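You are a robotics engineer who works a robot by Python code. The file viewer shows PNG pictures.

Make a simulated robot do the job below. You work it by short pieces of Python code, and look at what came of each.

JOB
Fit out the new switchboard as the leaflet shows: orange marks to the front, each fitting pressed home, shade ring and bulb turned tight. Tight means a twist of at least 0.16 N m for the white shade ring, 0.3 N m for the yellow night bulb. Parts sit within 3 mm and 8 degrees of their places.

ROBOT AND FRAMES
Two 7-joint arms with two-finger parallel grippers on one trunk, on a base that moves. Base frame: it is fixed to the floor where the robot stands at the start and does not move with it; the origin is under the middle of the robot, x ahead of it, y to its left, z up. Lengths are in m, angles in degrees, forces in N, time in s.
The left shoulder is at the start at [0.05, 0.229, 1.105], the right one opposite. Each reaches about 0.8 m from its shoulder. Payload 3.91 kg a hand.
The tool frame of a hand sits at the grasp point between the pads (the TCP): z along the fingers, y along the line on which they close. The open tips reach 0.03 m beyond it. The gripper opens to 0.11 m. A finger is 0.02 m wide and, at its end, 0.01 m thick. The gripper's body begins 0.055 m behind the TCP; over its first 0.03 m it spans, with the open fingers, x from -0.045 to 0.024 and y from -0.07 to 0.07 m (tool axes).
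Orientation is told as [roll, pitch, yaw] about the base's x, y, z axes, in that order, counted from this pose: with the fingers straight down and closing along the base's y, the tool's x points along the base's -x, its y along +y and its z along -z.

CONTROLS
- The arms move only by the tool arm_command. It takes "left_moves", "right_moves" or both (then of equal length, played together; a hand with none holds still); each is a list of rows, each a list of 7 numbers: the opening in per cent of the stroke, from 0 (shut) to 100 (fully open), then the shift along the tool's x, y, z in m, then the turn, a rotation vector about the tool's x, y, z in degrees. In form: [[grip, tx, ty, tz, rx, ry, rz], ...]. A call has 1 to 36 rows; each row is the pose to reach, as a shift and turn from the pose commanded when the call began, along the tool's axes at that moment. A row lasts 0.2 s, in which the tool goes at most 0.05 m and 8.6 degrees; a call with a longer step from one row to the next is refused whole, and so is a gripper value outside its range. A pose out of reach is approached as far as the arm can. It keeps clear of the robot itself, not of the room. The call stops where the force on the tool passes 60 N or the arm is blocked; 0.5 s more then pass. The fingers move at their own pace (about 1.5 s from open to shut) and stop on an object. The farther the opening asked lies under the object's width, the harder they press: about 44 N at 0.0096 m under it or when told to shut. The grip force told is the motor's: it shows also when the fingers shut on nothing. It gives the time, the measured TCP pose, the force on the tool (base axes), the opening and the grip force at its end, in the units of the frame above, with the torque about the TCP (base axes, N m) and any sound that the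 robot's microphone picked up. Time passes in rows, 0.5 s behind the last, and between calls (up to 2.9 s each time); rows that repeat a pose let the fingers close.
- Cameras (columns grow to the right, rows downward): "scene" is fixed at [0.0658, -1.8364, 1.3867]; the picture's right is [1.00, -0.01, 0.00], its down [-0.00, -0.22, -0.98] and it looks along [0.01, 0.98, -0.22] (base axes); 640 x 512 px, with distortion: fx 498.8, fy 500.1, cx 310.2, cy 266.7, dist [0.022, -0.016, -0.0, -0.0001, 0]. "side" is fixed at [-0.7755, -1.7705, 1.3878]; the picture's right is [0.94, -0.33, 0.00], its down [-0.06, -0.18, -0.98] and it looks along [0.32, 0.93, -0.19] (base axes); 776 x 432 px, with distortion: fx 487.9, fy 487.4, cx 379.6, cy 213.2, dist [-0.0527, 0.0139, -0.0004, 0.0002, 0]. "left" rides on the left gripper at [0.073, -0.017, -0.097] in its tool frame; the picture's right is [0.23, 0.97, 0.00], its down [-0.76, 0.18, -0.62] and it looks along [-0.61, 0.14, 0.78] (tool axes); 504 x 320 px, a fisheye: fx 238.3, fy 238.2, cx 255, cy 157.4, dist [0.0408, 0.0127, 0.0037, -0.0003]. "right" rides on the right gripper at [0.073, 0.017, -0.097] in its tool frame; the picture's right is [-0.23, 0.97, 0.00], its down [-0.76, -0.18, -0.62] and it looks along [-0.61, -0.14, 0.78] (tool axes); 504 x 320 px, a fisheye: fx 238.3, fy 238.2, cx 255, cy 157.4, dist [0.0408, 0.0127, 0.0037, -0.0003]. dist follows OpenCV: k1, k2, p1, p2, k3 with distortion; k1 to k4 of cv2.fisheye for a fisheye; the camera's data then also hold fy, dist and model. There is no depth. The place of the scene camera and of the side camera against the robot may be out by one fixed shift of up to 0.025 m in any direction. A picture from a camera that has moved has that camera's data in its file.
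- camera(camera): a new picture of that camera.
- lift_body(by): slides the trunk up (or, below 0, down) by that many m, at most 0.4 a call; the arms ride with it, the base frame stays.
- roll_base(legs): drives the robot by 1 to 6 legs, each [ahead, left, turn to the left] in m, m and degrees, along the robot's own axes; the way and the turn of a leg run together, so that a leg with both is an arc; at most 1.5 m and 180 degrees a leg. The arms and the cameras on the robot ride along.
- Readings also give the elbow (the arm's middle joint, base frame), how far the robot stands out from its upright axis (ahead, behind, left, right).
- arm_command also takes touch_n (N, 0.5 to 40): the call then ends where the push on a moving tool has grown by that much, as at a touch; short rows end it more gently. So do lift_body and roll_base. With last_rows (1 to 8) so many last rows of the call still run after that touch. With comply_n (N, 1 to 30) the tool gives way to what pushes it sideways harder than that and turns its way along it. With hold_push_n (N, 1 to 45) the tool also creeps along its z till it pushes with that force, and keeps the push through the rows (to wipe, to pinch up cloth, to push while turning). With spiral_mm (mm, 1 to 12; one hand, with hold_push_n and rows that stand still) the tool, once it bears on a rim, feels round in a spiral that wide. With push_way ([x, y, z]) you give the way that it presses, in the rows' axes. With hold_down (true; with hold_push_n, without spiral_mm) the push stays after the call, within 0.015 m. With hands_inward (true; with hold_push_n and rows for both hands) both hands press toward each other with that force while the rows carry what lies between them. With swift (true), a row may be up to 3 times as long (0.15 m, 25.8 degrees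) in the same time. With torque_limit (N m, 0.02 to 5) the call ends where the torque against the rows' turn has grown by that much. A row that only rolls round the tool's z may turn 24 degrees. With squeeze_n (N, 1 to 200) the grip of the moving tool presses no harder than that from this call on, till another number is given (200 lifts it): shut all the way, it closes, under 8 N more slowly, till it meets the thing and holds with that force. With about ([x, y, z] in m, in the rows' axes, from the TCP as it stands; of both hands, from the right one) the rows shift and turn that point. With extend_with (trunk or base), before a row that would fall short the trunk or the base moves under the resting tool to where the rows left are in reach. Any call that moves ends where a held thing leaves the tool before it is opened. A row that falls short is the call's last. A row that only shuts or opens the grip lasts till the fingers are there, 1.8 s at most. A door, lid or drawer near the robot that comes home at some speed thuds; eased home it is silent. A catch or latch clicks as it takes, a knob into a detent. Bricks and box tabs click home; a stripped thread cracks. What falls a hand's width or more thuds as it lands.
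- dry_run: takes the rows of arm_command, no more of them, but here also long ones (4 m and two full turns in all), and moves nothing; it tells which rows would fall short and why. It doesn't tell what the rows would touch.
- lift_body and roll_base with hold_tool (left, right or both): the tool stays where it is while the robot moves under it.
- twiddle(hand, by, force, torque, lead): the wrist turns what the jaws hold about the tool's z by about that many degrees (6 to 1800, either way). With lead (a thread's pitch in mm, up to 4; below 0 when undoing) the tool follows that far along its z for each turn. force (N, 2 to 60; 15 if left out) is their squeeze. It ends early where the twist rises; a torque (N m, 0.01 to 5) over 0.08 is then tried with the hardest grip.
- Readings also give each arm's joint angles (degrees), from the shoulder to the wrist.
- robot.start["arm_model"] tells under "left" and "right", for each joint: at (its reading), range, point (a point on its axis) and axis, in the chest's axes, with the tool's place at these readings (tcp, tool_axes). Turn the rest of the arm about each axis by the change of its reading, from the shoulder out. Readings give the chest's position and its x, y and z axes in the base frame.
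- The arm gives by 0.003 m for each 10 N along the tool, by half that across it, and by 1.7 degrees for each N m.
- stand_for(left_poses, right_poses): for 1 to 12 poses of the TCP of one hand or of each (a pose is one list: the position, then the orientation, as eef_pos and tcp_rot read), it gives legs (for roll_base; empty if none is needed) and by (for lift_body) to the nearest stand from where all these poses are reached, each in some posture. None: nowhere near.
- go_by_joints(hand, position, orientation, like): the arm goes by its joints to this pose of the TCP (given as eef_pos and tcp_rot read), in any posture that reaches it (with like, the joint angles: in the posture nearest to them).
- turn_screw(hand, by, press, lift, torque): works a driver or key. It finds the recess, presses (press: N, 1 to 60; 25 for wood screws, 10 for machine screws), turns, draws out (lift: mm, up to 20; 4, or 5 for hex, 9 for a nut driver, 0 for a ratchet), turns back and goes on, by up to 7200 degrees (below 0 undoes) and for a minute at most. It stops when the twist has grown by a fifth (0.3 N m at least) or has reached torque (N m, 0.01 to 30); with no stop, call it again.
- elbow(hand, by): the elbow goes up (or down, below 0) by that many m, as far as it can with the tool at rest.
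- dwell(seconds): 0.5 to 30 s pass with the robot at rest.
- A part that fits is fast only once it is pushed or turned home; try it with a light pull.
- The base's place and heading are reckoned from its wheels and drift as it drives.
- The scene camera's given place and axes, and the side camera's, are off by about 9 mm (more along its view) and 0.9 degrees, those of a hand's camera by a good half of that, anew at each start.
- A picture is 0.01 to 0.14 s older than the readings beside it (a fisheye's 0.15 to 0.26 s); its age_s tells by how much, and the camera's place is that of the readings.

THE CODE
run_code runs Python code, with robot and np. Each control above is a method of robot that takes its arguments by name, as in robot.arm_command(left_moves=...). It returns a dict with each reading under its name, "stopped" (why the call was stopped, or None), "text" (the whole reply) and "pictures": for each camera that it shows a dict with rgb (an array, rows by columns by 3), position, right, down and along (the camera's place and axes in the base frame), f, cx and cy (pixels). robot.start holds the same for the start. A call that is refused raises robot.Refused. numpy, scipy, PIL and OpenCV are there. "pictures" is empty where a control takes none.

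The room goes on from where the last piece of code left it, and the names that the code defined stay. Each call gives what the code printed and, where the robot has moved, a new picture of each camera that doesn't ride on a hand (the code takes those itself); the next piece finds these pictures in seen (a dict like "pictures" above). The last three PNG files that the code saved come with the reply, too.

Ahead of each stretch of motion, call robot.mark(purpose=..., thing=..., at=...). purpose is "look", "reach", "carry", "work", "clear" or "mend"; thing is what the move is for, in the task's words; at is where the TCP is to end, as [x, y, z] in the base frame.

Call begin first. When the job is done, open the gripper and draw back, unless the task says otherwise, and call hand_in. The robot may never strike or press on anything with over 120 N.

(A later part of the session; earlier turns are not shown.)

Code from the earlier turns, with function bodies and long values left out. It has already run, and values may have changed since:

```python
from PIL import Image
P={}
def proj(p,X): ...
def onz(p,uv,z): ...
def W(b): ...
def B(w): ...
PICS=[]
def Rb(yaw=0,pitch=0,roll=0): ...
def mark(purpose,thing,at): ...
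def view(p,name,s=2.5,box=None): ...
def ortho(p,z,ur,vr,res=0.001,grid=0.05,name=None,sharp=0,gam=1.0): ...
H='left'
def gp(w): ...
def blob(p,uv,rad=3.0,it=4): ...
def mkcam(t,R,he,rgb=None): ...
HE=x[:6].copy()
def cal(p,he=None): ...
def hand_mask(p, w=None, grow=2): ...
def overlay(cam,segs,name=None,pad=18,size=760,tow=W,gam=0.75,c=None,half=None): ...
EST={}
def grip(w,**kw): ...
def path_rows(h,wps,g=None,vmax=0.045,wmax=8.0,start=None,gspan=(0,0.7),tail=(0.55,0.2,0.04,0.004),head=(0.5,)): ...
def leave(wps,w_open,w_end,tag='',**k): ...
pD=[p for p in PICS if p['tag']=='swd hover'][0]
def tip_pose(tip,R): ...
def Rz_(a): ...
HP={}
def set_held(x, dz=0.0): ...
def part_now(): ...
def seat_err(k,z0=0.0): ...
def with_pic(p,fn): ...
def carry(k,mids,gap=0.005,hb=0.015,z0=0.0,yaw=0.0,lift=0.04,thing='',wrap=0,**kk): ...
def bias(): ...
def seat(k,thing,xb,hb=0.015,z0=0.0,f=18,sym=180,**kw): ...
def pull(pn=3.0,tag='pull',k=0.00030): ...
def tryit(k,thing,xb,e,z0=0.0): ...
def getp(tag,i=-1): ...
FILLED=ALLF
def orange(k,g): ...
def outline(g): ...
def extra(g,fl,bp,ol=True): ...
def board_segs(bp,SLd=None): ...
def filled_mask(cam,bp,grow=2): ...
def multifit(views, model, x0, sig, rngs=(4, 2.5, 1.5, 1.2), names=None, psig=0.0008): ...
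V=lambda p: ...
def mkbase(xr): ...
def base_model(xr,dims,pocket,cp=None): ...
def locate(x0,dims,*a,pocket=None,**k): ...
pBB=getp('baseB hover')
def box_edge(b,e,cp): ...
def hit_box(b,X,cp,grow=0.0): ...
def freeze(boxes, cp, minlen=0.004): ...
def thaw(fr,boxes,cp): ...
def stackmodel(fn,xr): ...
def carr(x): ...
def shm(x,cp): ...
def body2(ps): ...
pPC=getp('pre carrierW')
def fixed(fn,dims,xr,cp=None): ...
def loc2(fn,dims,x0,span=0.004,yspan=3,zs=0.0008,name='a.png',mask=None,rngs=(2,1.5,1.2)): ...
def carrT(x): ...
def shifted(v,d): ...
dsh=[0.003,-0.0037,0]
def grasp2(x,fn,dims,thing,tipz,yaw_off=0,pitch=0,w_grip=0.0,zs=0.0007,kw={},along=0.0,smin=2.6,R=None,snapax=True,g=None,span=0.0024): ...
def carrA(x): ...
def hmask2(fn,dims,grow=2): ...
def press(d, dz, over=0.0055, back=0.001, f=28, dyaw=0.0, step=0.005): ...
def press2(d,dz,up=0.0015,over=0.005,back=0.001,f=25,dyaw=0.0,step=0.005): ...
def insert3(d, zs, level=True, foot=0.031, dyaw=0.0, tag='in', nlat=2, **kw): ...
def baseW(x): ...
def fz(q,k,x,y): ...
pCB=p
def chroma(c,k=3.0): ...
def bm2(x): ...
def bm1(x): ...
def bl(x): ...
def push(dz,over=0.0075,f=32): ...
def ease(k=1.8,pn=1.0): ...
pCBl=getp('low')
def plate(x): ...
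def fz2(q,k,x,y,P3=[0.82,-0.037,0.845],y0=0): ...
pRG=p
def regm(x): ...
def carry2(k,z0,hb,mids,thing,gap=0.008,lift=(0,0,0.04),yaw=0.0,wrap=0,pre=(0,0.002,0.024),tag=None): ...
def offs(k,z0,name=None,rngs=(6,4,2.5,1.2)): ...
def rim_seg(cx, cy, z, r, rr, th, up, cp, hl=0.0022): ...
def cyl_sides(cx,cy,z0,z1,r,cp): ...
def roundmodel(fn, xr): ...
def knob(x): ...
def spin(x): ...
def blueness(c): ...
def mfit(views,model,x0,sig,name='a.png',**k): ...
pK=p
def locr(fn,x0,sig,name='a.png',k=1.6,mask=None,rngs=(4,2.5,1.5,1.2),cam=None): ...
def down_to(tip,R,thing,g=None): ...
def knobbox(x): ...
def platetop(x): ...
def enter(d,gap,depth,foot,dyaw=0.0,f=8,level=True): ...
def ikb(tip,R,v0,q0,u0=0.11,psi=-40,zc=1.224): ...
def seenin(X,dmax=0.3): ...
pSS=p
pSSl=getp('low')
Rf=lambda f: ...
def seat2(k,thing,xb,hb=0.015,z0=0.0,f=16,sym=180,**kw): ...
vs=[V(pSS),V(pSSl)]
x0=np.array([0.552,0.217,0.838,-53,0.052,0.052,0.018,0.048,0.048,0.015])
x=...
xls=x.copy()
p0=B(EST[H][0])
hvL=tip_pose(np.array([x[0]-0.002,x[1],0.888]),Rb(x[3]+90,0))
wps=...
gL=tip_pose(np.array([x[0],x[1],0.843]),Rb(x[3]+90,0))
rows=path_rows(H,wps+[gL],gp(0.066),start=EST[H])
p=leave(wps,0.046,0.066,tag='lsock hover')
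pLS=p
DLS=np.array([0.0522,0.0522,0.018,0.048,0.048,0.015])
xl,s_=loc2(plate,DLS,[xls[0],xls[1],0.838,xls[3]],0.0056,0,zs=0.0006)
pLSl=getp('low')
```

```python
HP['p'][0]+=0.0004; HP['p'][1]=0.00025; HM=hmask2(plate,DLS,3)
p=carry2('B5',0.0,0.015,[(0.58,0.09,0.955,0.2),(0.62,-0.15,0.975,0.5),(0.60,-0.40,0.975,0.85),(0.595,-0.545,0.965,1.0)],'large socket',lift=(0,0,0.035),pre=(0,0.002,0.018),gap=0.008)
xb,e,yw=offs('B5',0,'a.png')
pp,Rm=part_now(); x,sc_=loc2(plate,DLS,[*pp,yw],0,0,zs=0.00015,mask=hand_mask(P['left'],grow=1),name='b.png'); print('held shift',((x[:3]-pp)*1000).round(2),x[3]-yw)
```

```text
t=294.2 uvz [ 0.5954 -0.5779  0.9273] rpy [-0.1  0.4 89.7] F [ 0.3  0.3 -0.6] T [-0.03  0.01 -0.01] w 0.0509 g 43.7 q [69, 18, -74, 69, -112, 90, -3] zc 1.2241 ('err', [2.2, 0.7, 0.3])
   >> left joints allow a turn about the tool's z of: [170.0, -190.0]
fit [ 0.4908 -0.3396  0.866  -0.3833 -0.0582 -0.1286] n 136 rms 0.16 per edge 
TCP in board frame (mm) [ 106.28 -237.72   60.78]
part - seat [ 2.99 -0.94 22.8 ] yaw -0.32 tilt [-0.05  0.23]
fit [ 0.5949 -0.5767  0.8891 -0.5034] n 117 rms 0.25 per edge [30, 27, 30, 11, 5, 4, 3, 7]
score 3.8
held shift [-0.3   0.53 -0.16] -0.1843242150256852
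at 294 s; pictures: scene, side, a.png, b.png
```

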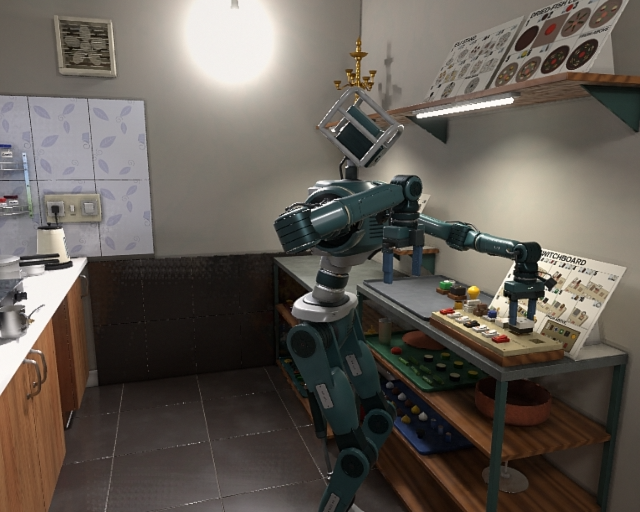

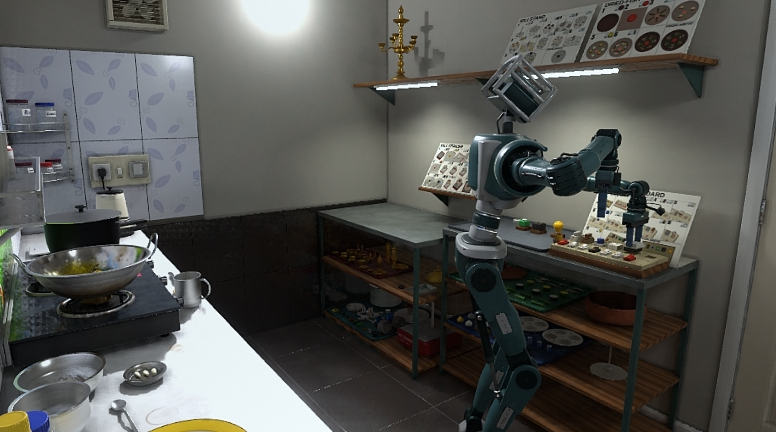

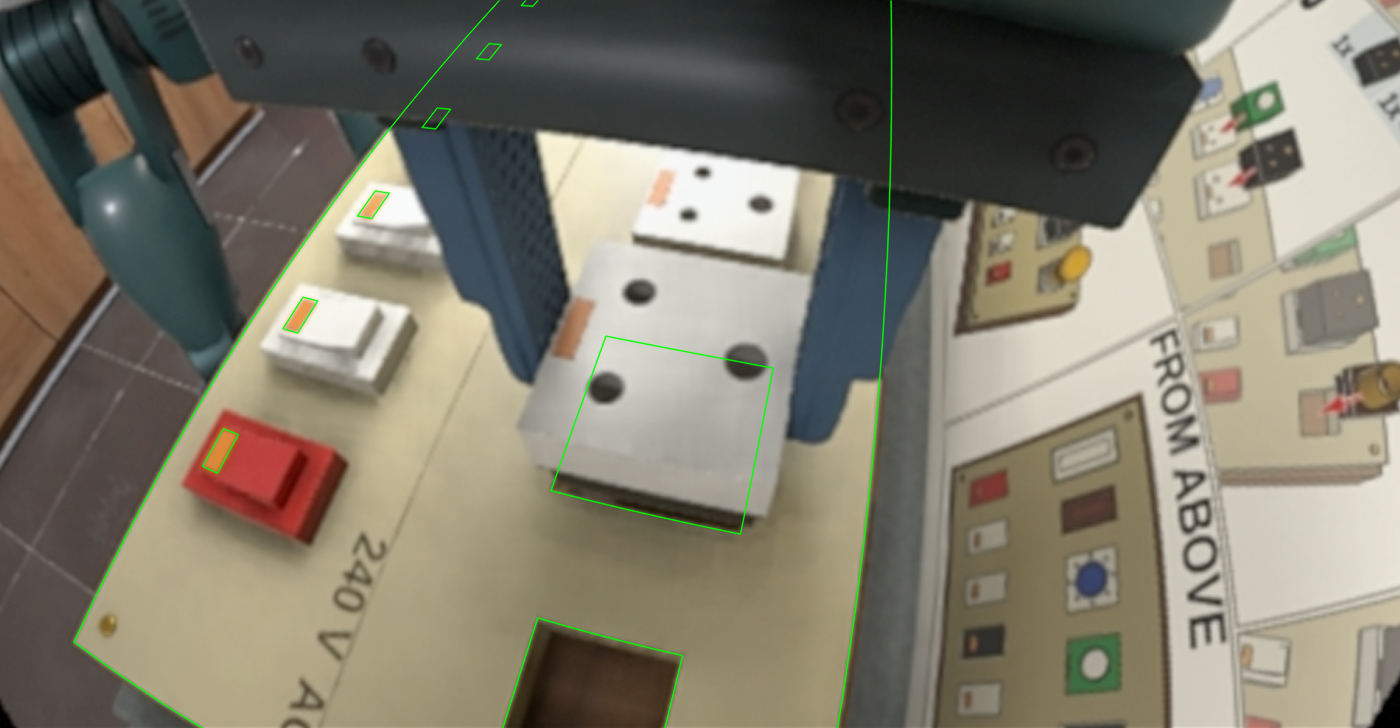

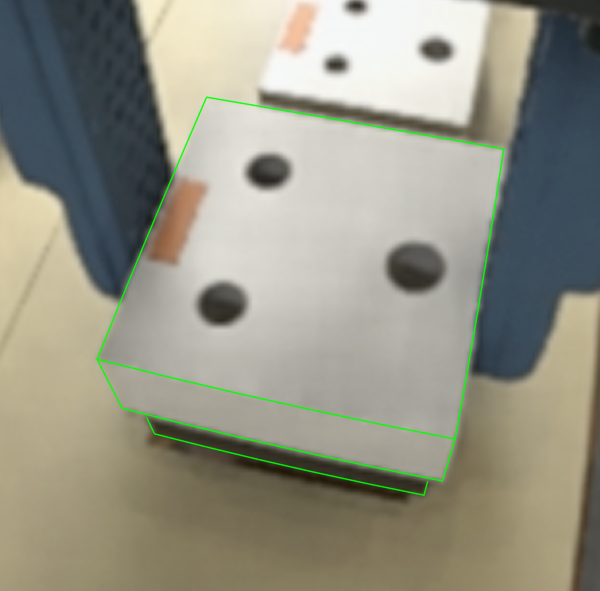

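```python
pB5h=P['left']
ok,xb,e=seat2('B5','large socket',xb,adj=(0.0001,-0.0001)); view(P['left'],'a.png',2); pS5=P['left']
```

```text
to go (mm) [ -2.89   0.84 -22.8 ] dyaw -0.06 gap 7.8 tilt [-0.05  0.23]
t=296.7 uvz [ 0.5925 -0.5779  0.905 ] rpy [-0.1  0.2 89.8] F [0.1 4.9 2.1] T [0.02 0.03 0.  ] w 0.0509 g 43.3 q [67, 18, -76, 68, -113, 88, -3] zc 1.2239 
   >> left joints allow a turn about the tool's z of: [170.0, -190.0]
   >> heard: snap
   >> stopped in row 9 (left hand): the force on the tool changed by as much as was asked; the commanded pose now lies on the row's line, as far along as the tool got
fit [ 0.4911 -0.3406  0.8662 -0.4091 -0.05   -0.0112] n 140 rms 0.16 per edge 
TCP in board frame (mm) [ 103.16 -236.6    38.56]
part - seat (mm) [0.01 0.31 0.57]
t=297.6 uvz [ 0.5925 -0.5779  0.905 ] rpy [-0.1  0.2 89.8] F [ 2.6  1.3 -2. ] T [ 0.01 -0.   -0.04] w 0.0509 g 43.5 q [67, 18, -76, 68, -113, 88, -3] zc 1.2241 
   >> left joints allow a turn about the tool's z of: [170.0, -190.0]
fit [ 0.4911 -0.3406  0.8662 -0.4129 -0.0433 -0.0515] n 139 rms 0.17 per edge 
TCP in board frame (mm) [ 103.13 -236.59   38.57]
part - seat (mm) [-0.    0.31  0.58]
HOLDS -1.6
at 298 s; pictures: scene, side, a.png
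```

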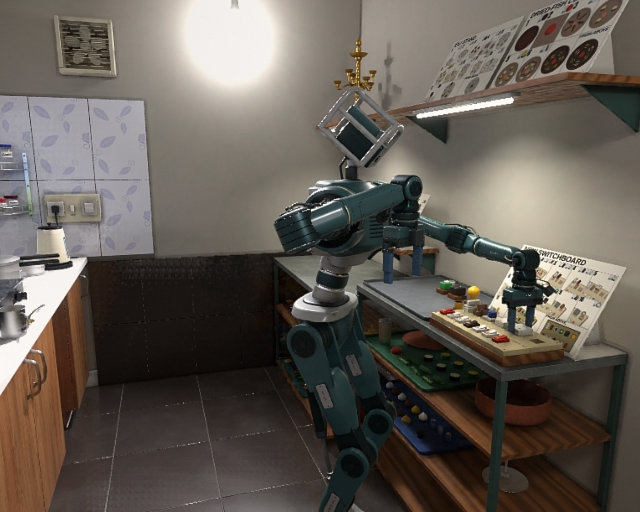

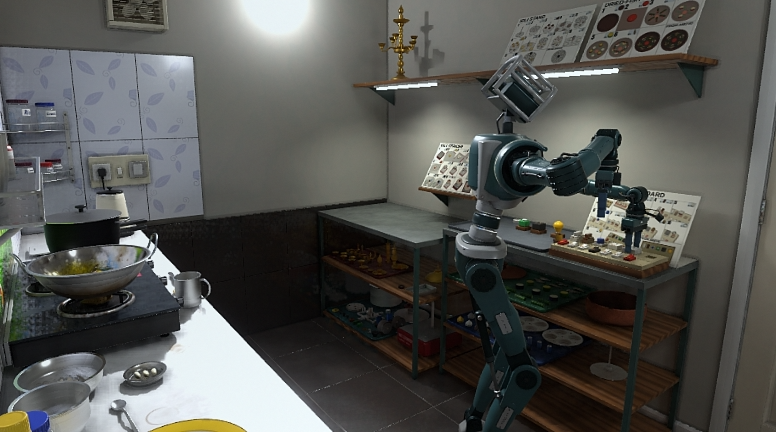

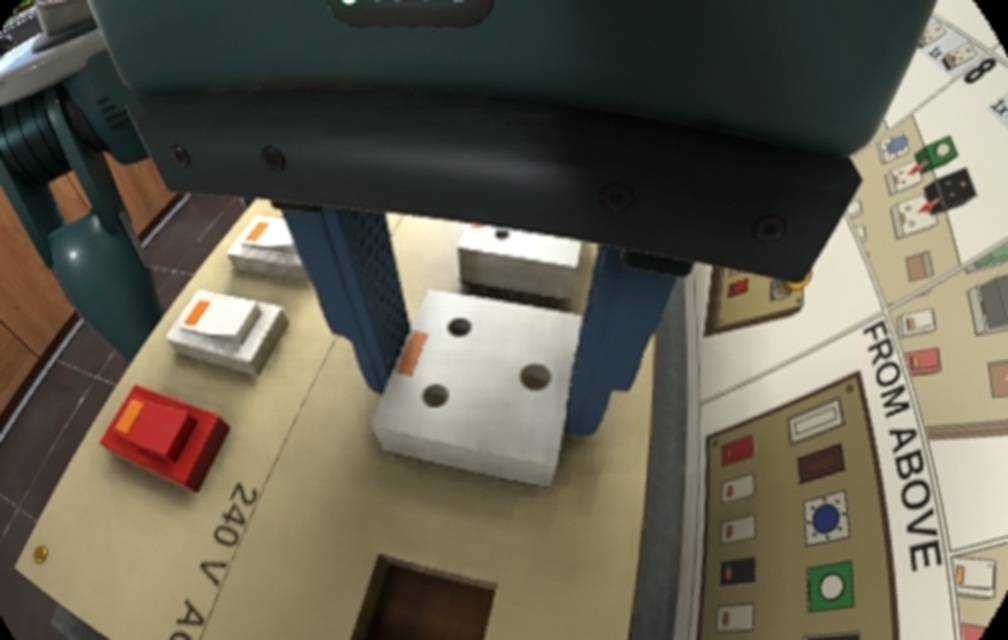

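```python
FILLED['B5']=(0.052,0.052,0.018)
def holes(p,xpart,guess,hp=0.018,rad=(5.5,4.5,4.5)):
    cm=cal(p); out=[]
    for g_,r_ in zip(guess,rad):
        X=np.array(xpart[:3])+Rz_(xpart[3])@np.array([g_[0],g_[1],hp]); c=proj(cm,W([X]))[0]; c=blob(cm,c,r_*1.35,6)
        Y=B(onz(cm,[c],X[2])[0]); out.append(((Y-xpart[:3])@Rz_(xpart[3]))[:2]*1000)
    return np.round(out,2)
for q,x0 in ((pSS,[0.5245,0.1079,0.8384,134.14]),(pSSl,[0.5239,0.1081,0.8391,134.22])): print(holes(q,np.array(x0),[(0.012,0),(-0.006,0.009),(-0.006,-0.009)]).tolist())
for q,x0 in ((pLS,[0.5543,0.2145,0.8388,-54.2]),(pLSl,[0.5545,0.2144,0.8368,-54.62])): print(holes(q,np.array(x0),[(0.016,0),(-0.012,0.012),(-0.012,-0.012)],rad=(6.5,5,5)).tolist())
for X in ([0.724,0.045,0.86],[0.729,-0.043,0.86]):
    print(X); [print('  ',o) for o in seenin(np.array(X),0.26)]
view(getp('low',-4),'a.png',2); view(pCBl,'b.png',2)
```

```text
[[12.66, -0.04], [-7.47, 9.53], [-7.42, -9.46]]
[[12.57, -0.04], [-7.5, 9.63], [-7.49, -9.39]]
[[15.69, -0.14], [-11.0, 12.83], [-11.0, -12.75]]
[[16.05, -0.02], [-10.93, 12.61], [-10.88, -12.71]]
[0.724, 0.045, 0.86]
   (8, 'red1 hover', [235.0, 188.0], 0.258, [0.58, -0.07, 1.04])
   (46, 'swd hover', [380.0, 23.0], 0.166, [0.78, 0.1, 1.01])
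   (47, 'low', [414.0, 22.0], 0.135, [0.78, 0.1, 0.97])
   (48, 'grip', [414.0, 22.0], 0.135, [0.78, 0.1, 0.97])
   (62, 'swa hover', [21.0, 45.0], 0.227, [0.59, -0.07, 1.01])
   (106, 'pre carrierW', [177.0, 56.0], 0.167, [0.64, 0.06, 1.01])
   (134, 'reg hover', [431.0, 80.0], 0.185, [0.71, -0.09, 0.99])
   (135, 'low', [469.0, 97.0], 0.161, [0.73, -0.08, 0.96])
   (136, 'grip', [469.0, 97.0], 0.161, [0.73, -0.08, 0.96])
[0.729, -0.043, 0.86]
   (8, 'red1 hover', [164.0, 143.0], 0.235, [0.58, -0.07, 1.04])
   (13, 'red1 hover2', [100.0, 94.0], 0.186, [0.61, -0.01, 1.0])
   (14, 'red1 low3', [72.0, 108.0], 0.159, [0.62, -0.01, 0.97])
   (15, 'grip', [72.0, 108.0], 0.159, [0.62, -0.01, 0.97])
   (16, 'grip2', [72.0, 108.0], 0.159, [0.62, -0.01, 0.97])
   (127, 'carrierB hover', [46.0, 20.0], 0.193, [0.71, 0.1, 0.98])
at 298 s; pictures: a.png, b.png
```

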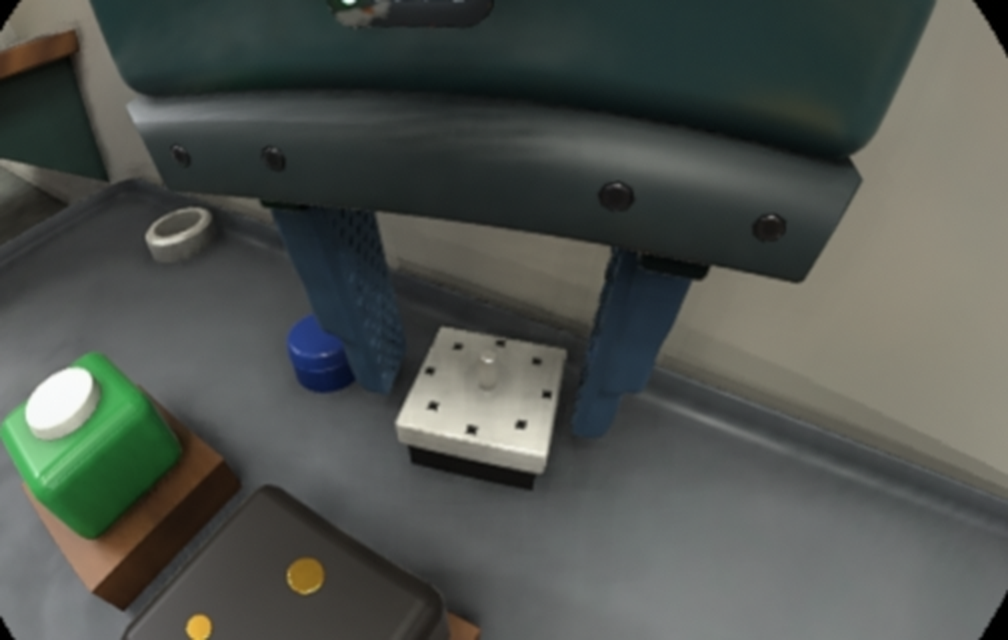

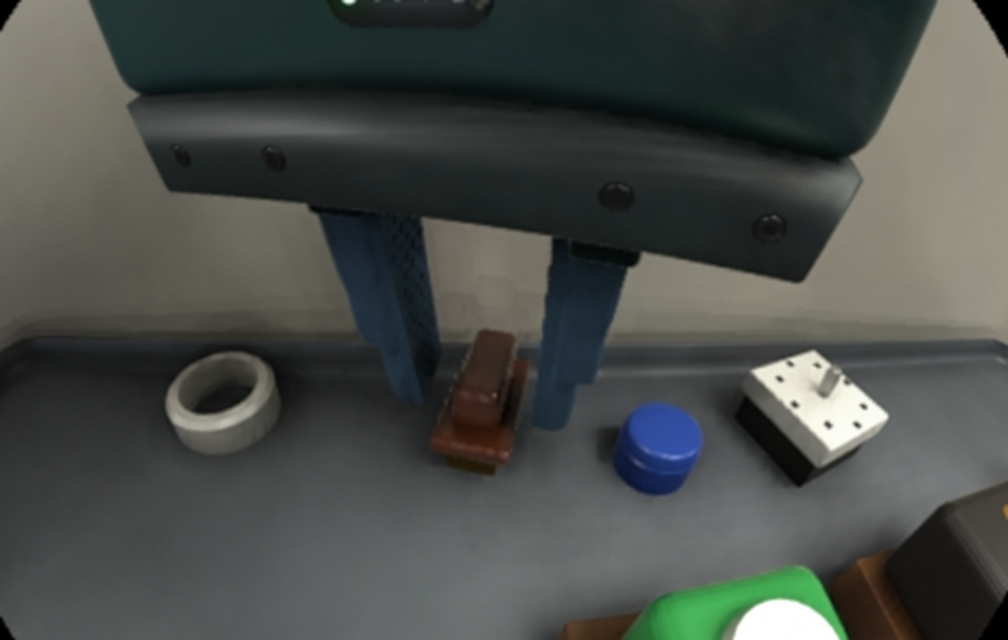

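```python
pRGl=PICS[135]; p14=PICS[14]; p13=PICS[13]; p8=PICS[8]
ims=[ortho(cal(q),0.872,(0.67,0.78),(-0.09,0.10),0.00025,0.01,gam=0.8) for q in (pPC,pRG,p13,pK)]
im=Image.new('RGB',(ims[0].width*2,ims[0].height*2))
for i,m in enumerate(ims): im.paste(m,((i%2)*m.width,(i//2)*m.height))
im.save('a.png'); view(p14,'b.png',2.5)
```

```text
at 298 s; pictures: a.png, b.png
```

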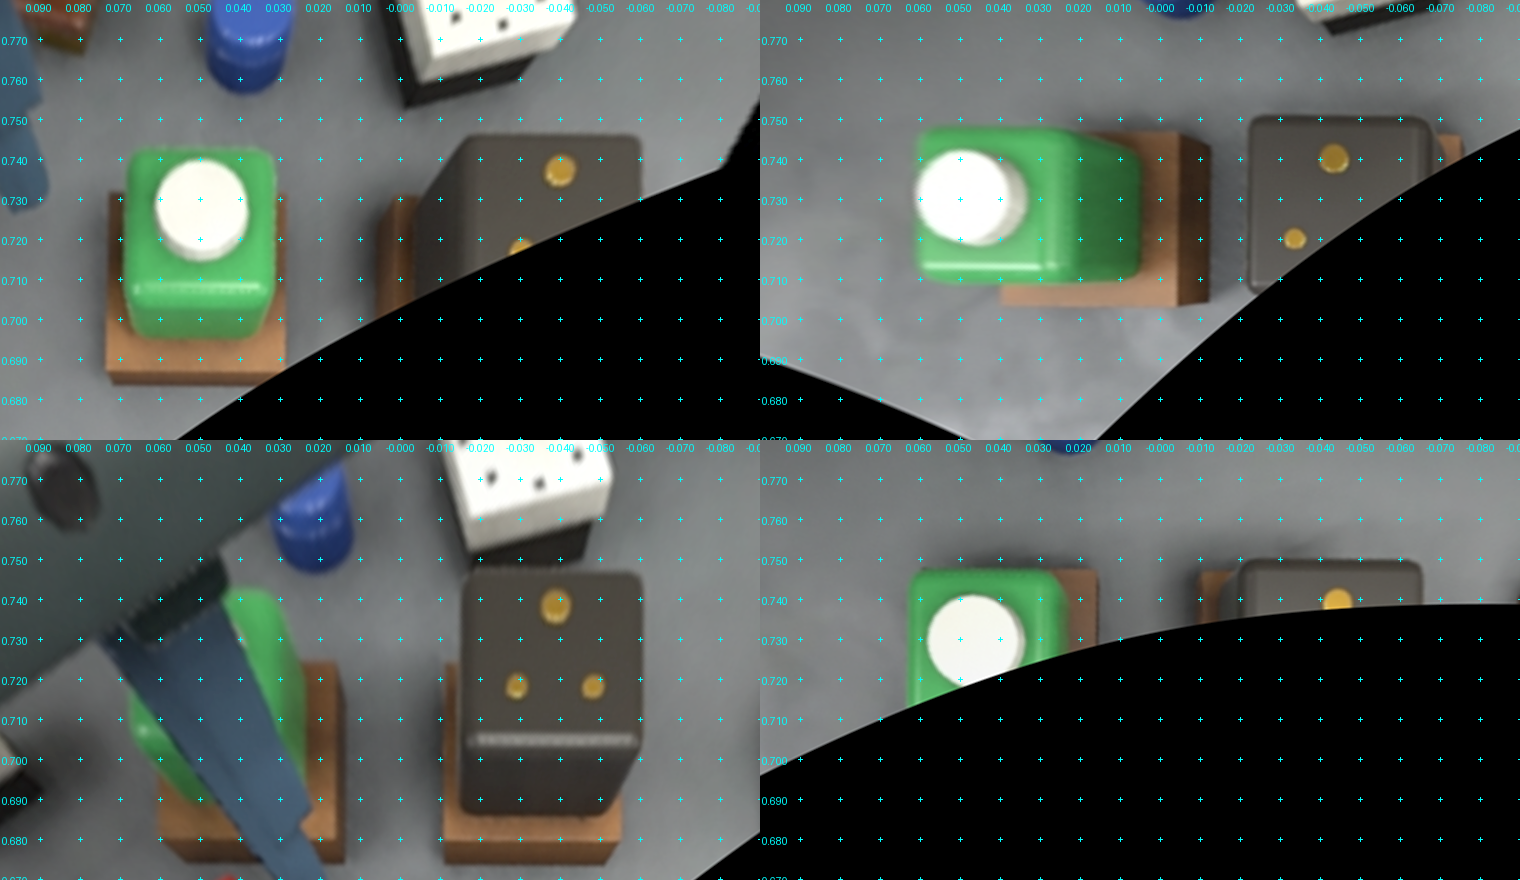

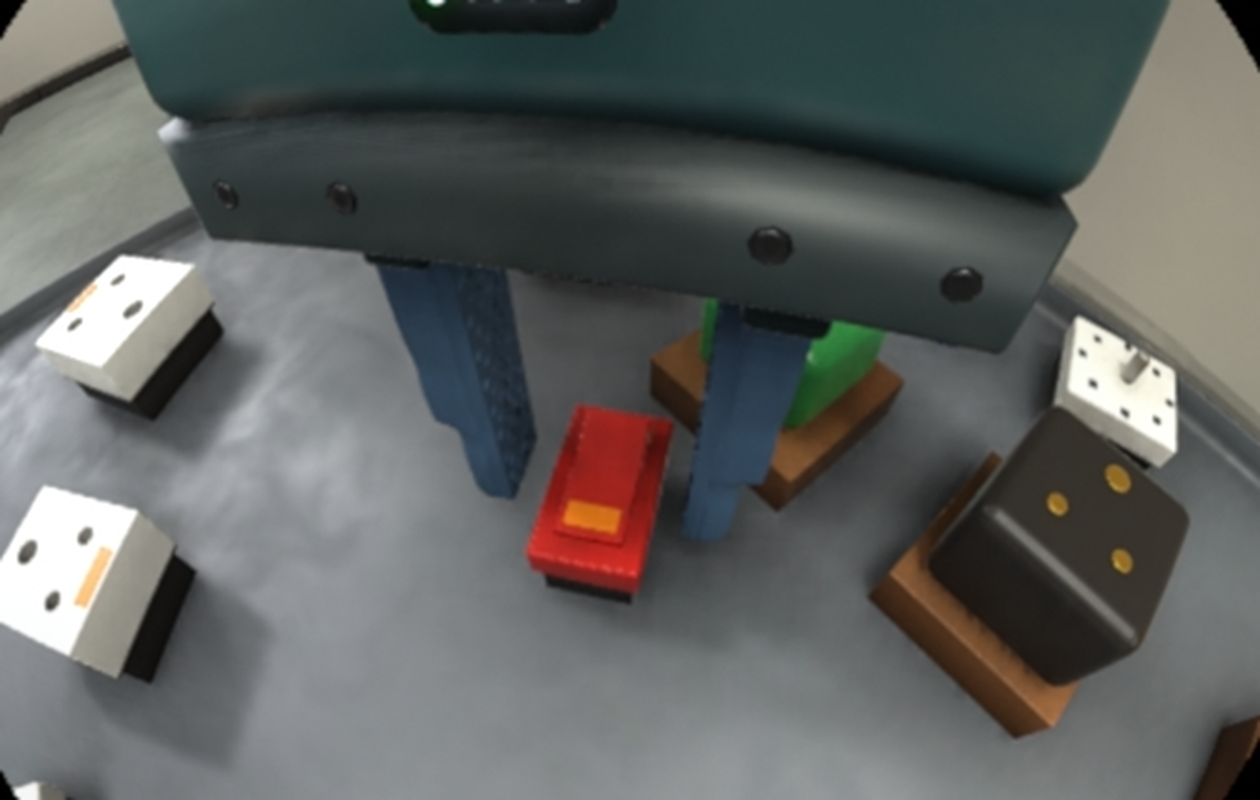

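```python
def plugm(x,r=0.004):
    cx,cy,z,yaw,L,Wd,h,sx,sy,sL,sW,sh=x[:12]
    return [(cx,cy,z,z+h,L,Wd,yaw,r,'s'),(cx+sx,cy+sy,z-sh,z,sL,sW,yaw,0,'a'),(cx,cy,z+h,z+h+0.005,0.024,0.024,yaw,0,'x')]
vG=[shifted(V(pPC),dsh),V(pRG),V(pRGl),shifted(V(pD),dsh),shifted(V(p14),dsh)]
x0=np.array([0.7275,0.045,0.840,0,0.038,0.038,0.031,0,0,0.056,0.056,0.017])
x=mfit(vG,stackmodel(plugm,x0),x0,[.003,.003,.002,2,.002,.002,.003,.002,.002,.003,.003,.002],rngs=(5,3,2,1.5,1.2),psig=0.0012,name='a.png'); xgp=x.copy()
blk=lambda x:plugm(x,0.003)[:2]
vB=[shifted(V(p13),dsh),shifted(V(p14),dsh),V(pCB),shifted(V(pBB),dsh),V(pRG)]
x0=np.array([0.7285,-0.043,0.840,0,0.045,0.045,0.031,0,0,0.056,0.056,0.017])
x=mfit(vB,stackmodel(blk,x0),x0,[.003,.003,.002,2,.002,.002,.003,.002,.002,.003,.003,.002],rngs=(5,3,2,1.5,1.2),psig=0.0012,name='b.png'); xbp=x.copy()
```

```text
fit [ 0.7282  0.0439  0.8415 -0.5735  0.0401  0.038   0.0296 -0.0009  0.      0.0546  0.0547  0.0169] [(205, 0.27), (186, 0.2), (185, 0.25), (113, 0.43), (128, 0.33)] [-0.3  2.3  1.   1.1 -0.9  2.1  1.  -0.2  0.1 -1.7  0.4 -7.6 -0.2 -1.4 -0.4]
fit [ 0.7291 -0.0437  0.8394 -0.3942  0.0467  0.0464  0.0323 -0.0012  0.0001  0.056   0.0557  0.0165] [(213, 0.26), (234, 0.37), (75, 0.27), (143, 0.34), (76, 0.29)] [ 0.6  1.3 -0.   0.6 -2.3 -0.8 -2.1  2.5  2.   0.4 -2.9 -1.3 -0.2  0.1  0.3]
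at 298 s; pictures: a.png, b.png
```

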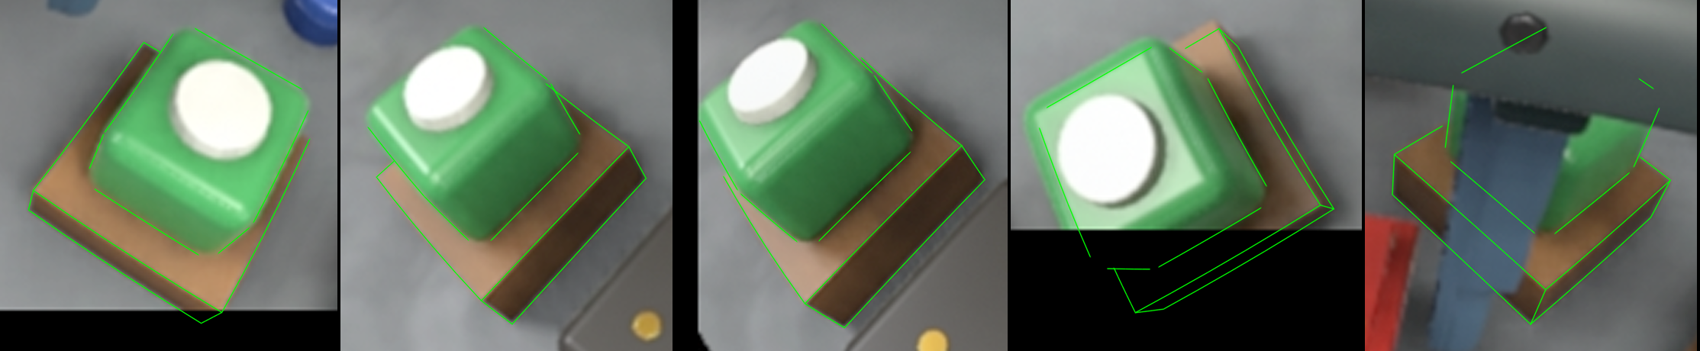

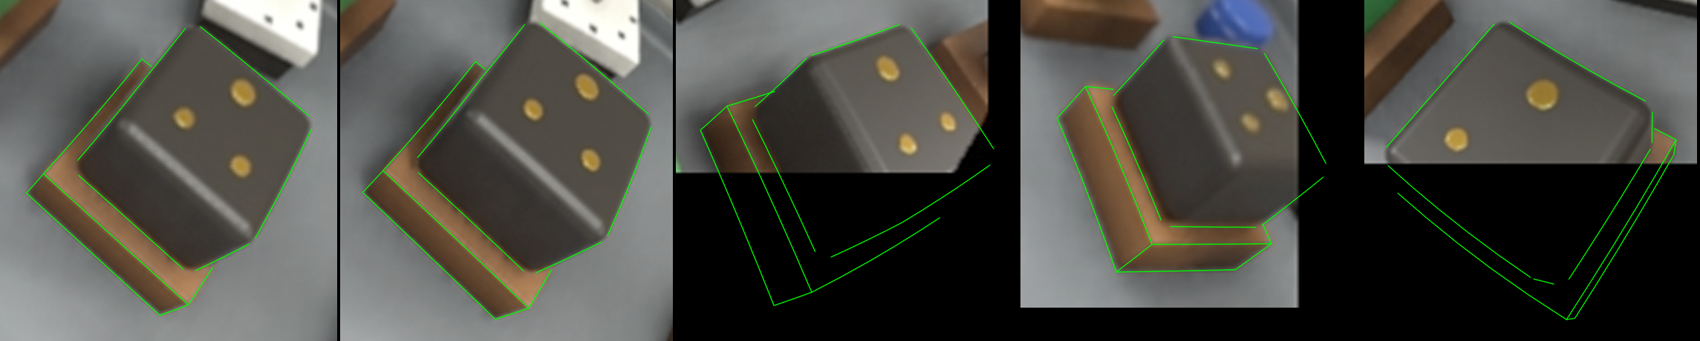

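```python
BRD=np.r_[0.491,-0.3408,0.866,-0.33,0,0]
p0=B(EST[H][0]); hvG=tip_pose(np.array([0.727,0.044,0.895]),Rb(89.6,0))
wps=[(W(p0+[0,0,0.045]),EST[H][1]),(W([0.60,-0.46,0.98]),Rb(89.7,0)),(W([0.64,-0.22,0.985]),Rb(89.7,0)),(W([0.715,-0.01,0.965]),Rb(89.6,0)),hvG]
mark('reach','green plug',hvG[0])
p=leave(wps,0.059,0.054,tag='green hover'); pG=p; view(p,'b.png',2.5)
x0=xgp.copy(); x0[2]=0.8398; x0[6]=0.031
x=mfit([V(pG)],stackmodel(plugm,x0),x0,[.003,.003,.0005,2,.001,.001,.001,.002,.002,.001,.001,.0005],rngs=(5,3,2,1.5,1.2),psig=0.0001,name='a.png'); xg1=x.copy()
```

```text
t=302.6 uvz [0.7276 0.0437 0.9288] rpy [-0.  -0.1 89.5] F [-0.1 -0.7  1.2] T [ 0.01  0.02 -0.01] w 0.0542 g 0.1 q [52, 102, -83, 81, -77, 62, -74] zc 1.2263 ('err', [0.6, -0.3, 1.5])
   >> left joints allow a turn about the tool's z of: [90.0, -240.0]
fit [ 0.7272  0.048   0.8399 -0.7807  0.0404  0.0369  0.0308 -0.0009 -0.0038  0.0557  0.0549  0.0003] [(156, 0.19)] [-0.  0.  0.]
at 303 s; pictures: scene, side, b.png, a.png
```

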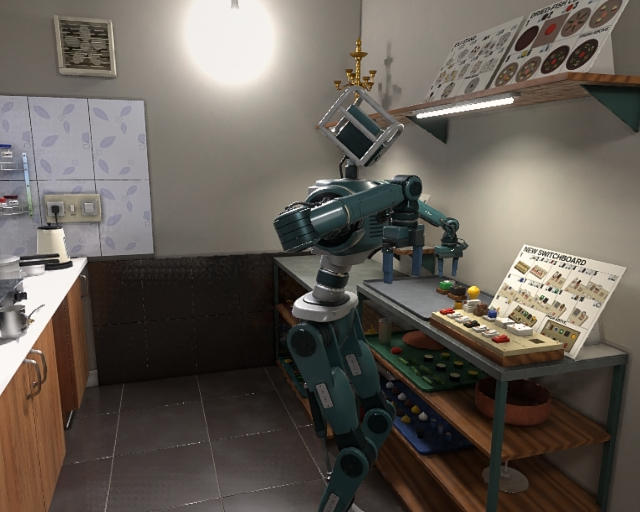

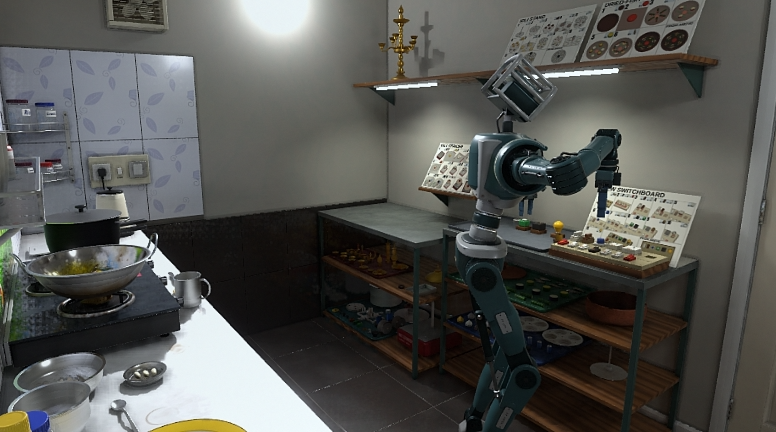

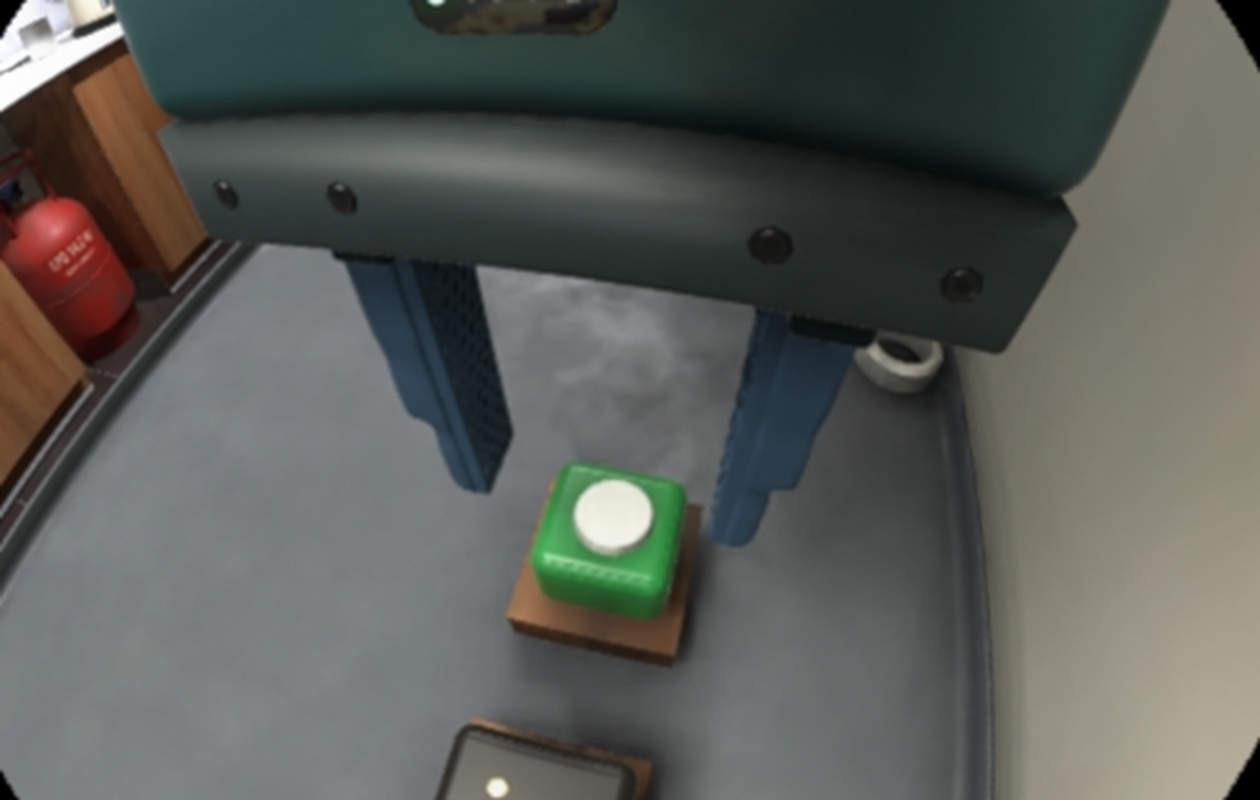

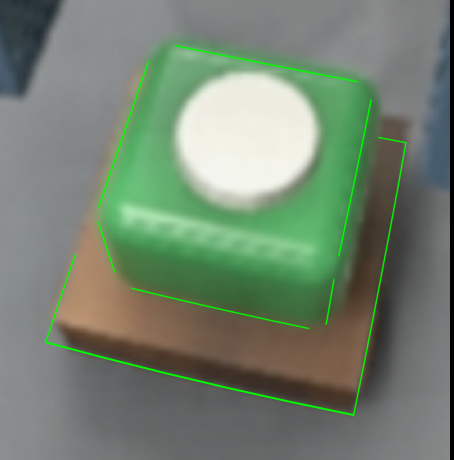

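```python
x0=np.array([0.7272,0.0485,0.8395,-0.7,0.040,0.038,0.031,-0.001,0,0.056,0.056,0.0165])
x=mfit([(chroma(V(pG)[0],1.5),V(pG)[1])],stackmodel(plugm,x0),x0,[.003,.003,.0003,2,.001,.001,.001,.002,.002,.001,.001,.0002],rngs=(2,1.5,1.2),psig=0.0001,name='a.png'); xg1=x.copy()
overlay(V(pG)[0],stackmodel(plugm,x)(x,B(cal(pG)['position'])),'a.png',pad=10,size=800);
```

```text
fit [ 0.7263  0.0486  0.8395 -0.9381  0.0393  0.0376  0.03    0.0005  0.0006  0.0547  0.0562  0.0167] [(190, 0.34)] [-0.  0. -0.]
at 303 s; pictures: a.png
```

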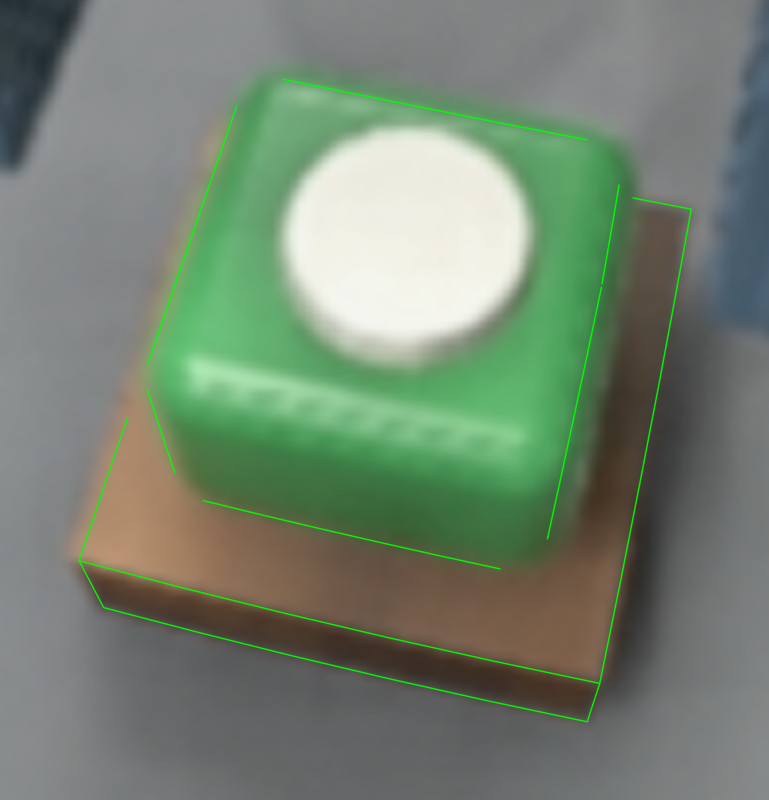

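```python
p=down_to([0.727,0.0486,0.8478],Rb(89.3,0),'green plug'); pGl=p
def disc(x): return [('rim',x[0],x[1],x[2],x[3],0.0005,1,'f')]+[('rim',x[0],x[1],x[2],x[3],0.0005,1,'n')]
x0=np.array([0.727,0.0486,0.8395,-0.7,0.040,0.038,0.0305,-0.0005,0,0.056,0.056,0.0165])
x=mfit([V(pG),V(pGl)],stackmodel(plugm,x0),x0,[.003,.003,.0003,2,.0005,.0005,.001,.002,.002,.0005,.0005,.0002],rngs=(2,1.5,1.2),psig=0.0005,name='a.png'); xg2=x.copy()
set_held([x[0],x[1],x[2],x[3]])
if abs(HP['p'][1])<0.003:
    p=grip(0.0); pGg=p; view(p,'b.png',2.5)
```

```text
t=304.1 uvz [0.7271 0.0488 0.8791] rpy [-0.1 -0.1 89.5] F [-0.3  0.2 -0.5] T [ 0.   -0.02  0.  ] w 0.0542 g 0.0 q [49, 98, -88, 77, -74, 54, -76] zc 1.2263 ('err', [0.1, 0.2, -1.0])
   >> left joints allow a turn about the tool's z of: [90.0, -250.0]
fit [ 0.7266  0.0478  0.8394 -0.8461  0.0387  0.0373  0.0313 -0.      0.0008  0.0556  0.0558  0.0172] [(168, 0.27), (181, 0.28)] [-0.3  0.6 -0.3  0.2 -0.7  0.1]
in tool (mm) [ 1.09  0.59 39.68] axes [[0.006, -1.0, -0.002], [-1.0, -0.006, -0.002], [0.002, 0.002, -1.0]]
t=305.2 uvz [0.7271 0.0488 0.8791] rpy [-0.2 -0.1 89.5] F [0.1 0.3 0.1] T [ 0.02 -0.04  0.02] w 0.0407 g 44.2 q [49, 98, -88, 77, -74, 54, -76] zc 1.2263 
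   >> left joints allow a turn about the tool's z of: [90.0, -250.0]
at 305 s; pictures: scene, side, a.png, b.png
```

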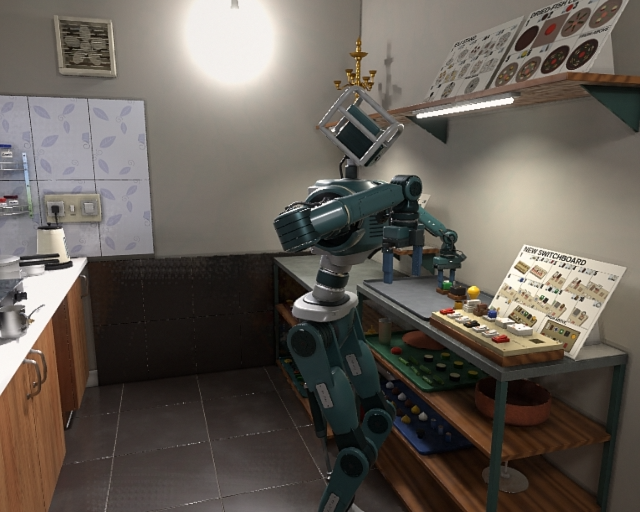

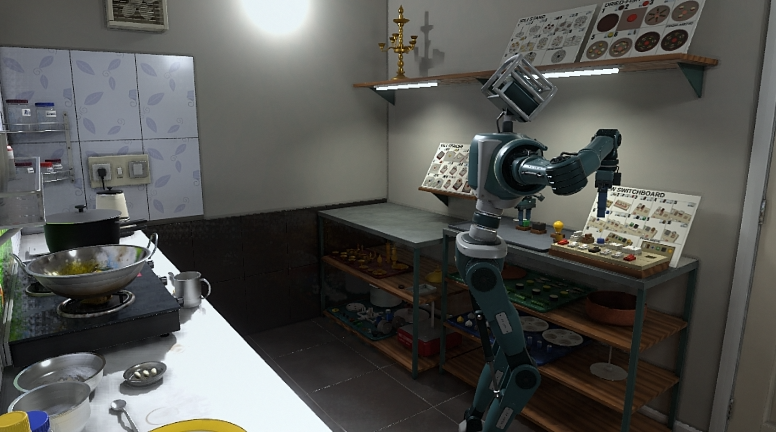

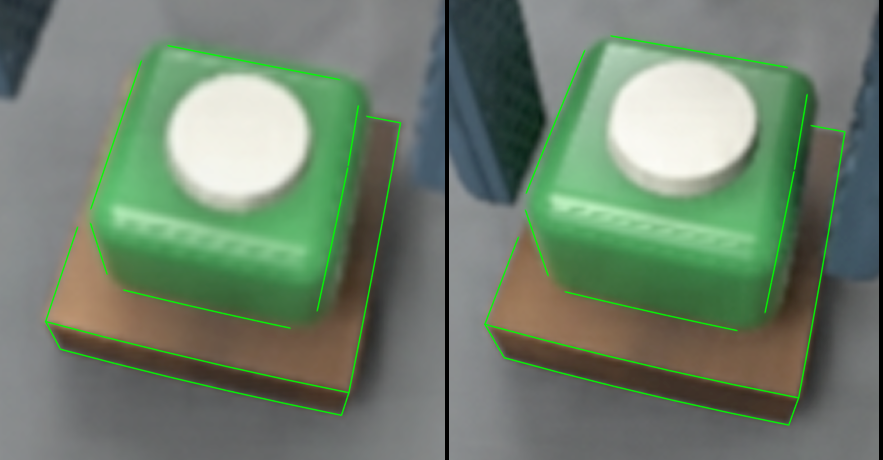

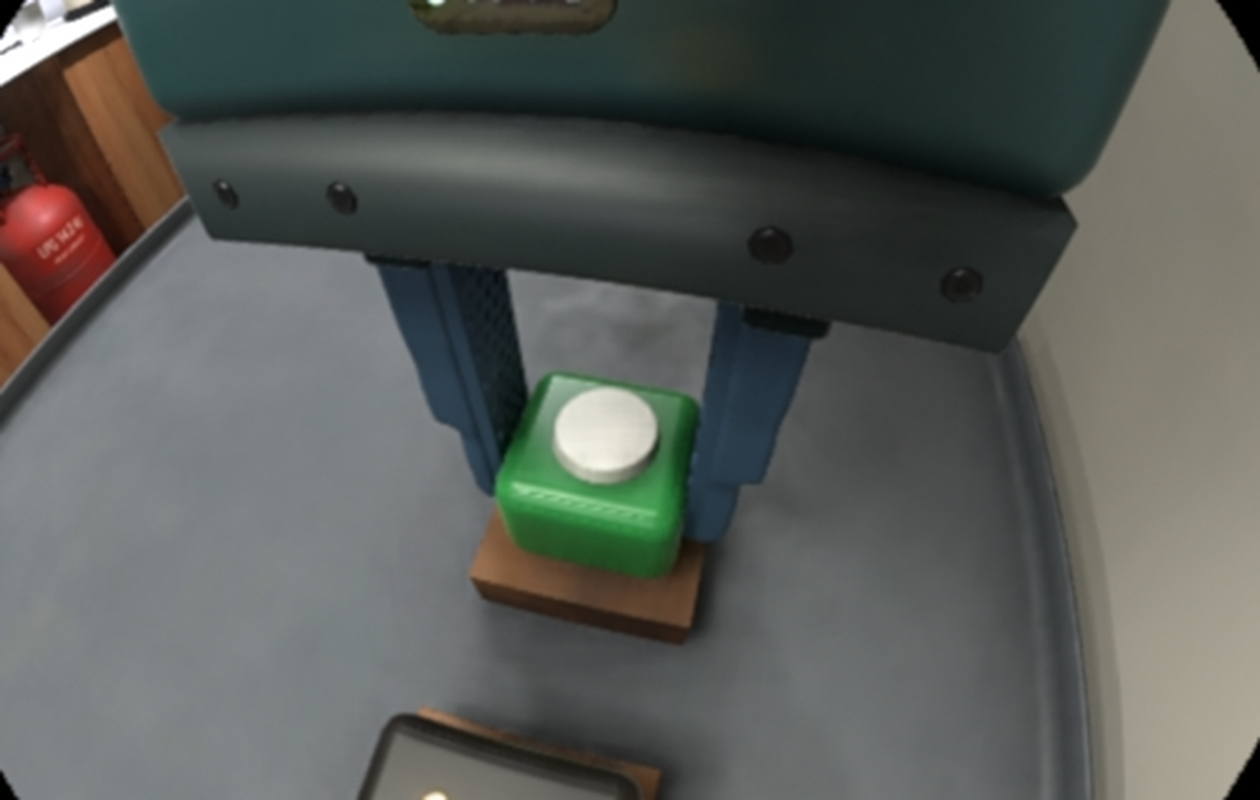

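```python
def standm(x): return [(x[0],x[1],x[2]-0.0168,x[2],0.0557,0.0557,x[3],0,'a'),(x[0],x[1],x[2],x[2]+0.031,0.043,0.041,x[3],0.003,'x')]
xst,_=loc2(standm,[],[0.7266,0.0481,0.8394,-0.85],0,0,zs=0.0003,mask=hand_mask(pGg,grow=1),name='a.png')
def gbody(x): return [(x[0],x[1],x[2],x[2]+0.031,0.0405,0.038,x[3],0.004,'s'),(x[0],x[1],x[2]+0.031,x[2]+0.036,0.024,0.024,x[3],0,'x')]
xgb,_=loc2(gbody,[],[0.727,0.0476,xst[2],-0.5],0,0,zs=0.0001,mask=hand_mask(pGg,grow=1),name='b.png')
xd=locr(disc,[0.727,0.0476,xst[2]+0.035,0.012],[.002,.002,.00005,.001],name='c.png',k=0,rngs=(3,2,1.2))
set_held(xgb); 
def gbox(x): return [(0,0,-0.015,0.036,0.041,0.039,0,0)]
HM=hmask2(gbox,[],2)
for t in ([0.66,0.03,0.935],[0.655,0.02,0.945],[0.645,0.0,0.95],[0.64,-0.02,0.955]):
    c=mkcam(W(np.array(t)),EST[H][1],HE); q=proj(c,W(xst[:3]+np.array([[0.0126,0,0],[-0.0075,0.0095,0],[-0.0075,-0.0095,0],[0.028,0.028,0],[-0.028,0.028,0],[-0.028,-0.028,0],[0.028,-0.028,0]])))
    mk=hand_mask(pGg)|HM; print(t,[bool(mk[int(b),int(a)]) for a,b in q],q[0].round())
```

```text
fit [ 0.7265  0.0482  0.8395 -0.7095] n 80 rms 0.16 per edge [30, 30, 0, 7, 9, 3, 1]
score 3.8
fit [ 0.7272  0.0478  0.8395 -0.4814] n 50 rms 0.39 per edge [20, 20, 1, 4, 5]
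score 2.78
fit [0.7282 0.0471 0.8745 0.012 ] n 56 rms 0.59 per edge 
in tool (mm) [ 1.08  0.04 39.64] axes [[-0.0, -1.0, -0.002], [-1.0, 0.0, -0.003], [0.003, 0.002, -1.0]]
[0.66, 0.03, 0.935] [False, False, False, False, True, False, False] [169.  90.]
[0.655, 0.02, 0.945] [False, False, False, False, True, False, False] [167.  95.]
[0.645, 0.0, 0.95] [False, False, False, False, True, False, False] [159. 109.]
[0.64, -0.02, 0.955] [False, False, False, False, True, False, False] [156. 122.]
at 305 s; pictures: a.png, b.png, c.png
```

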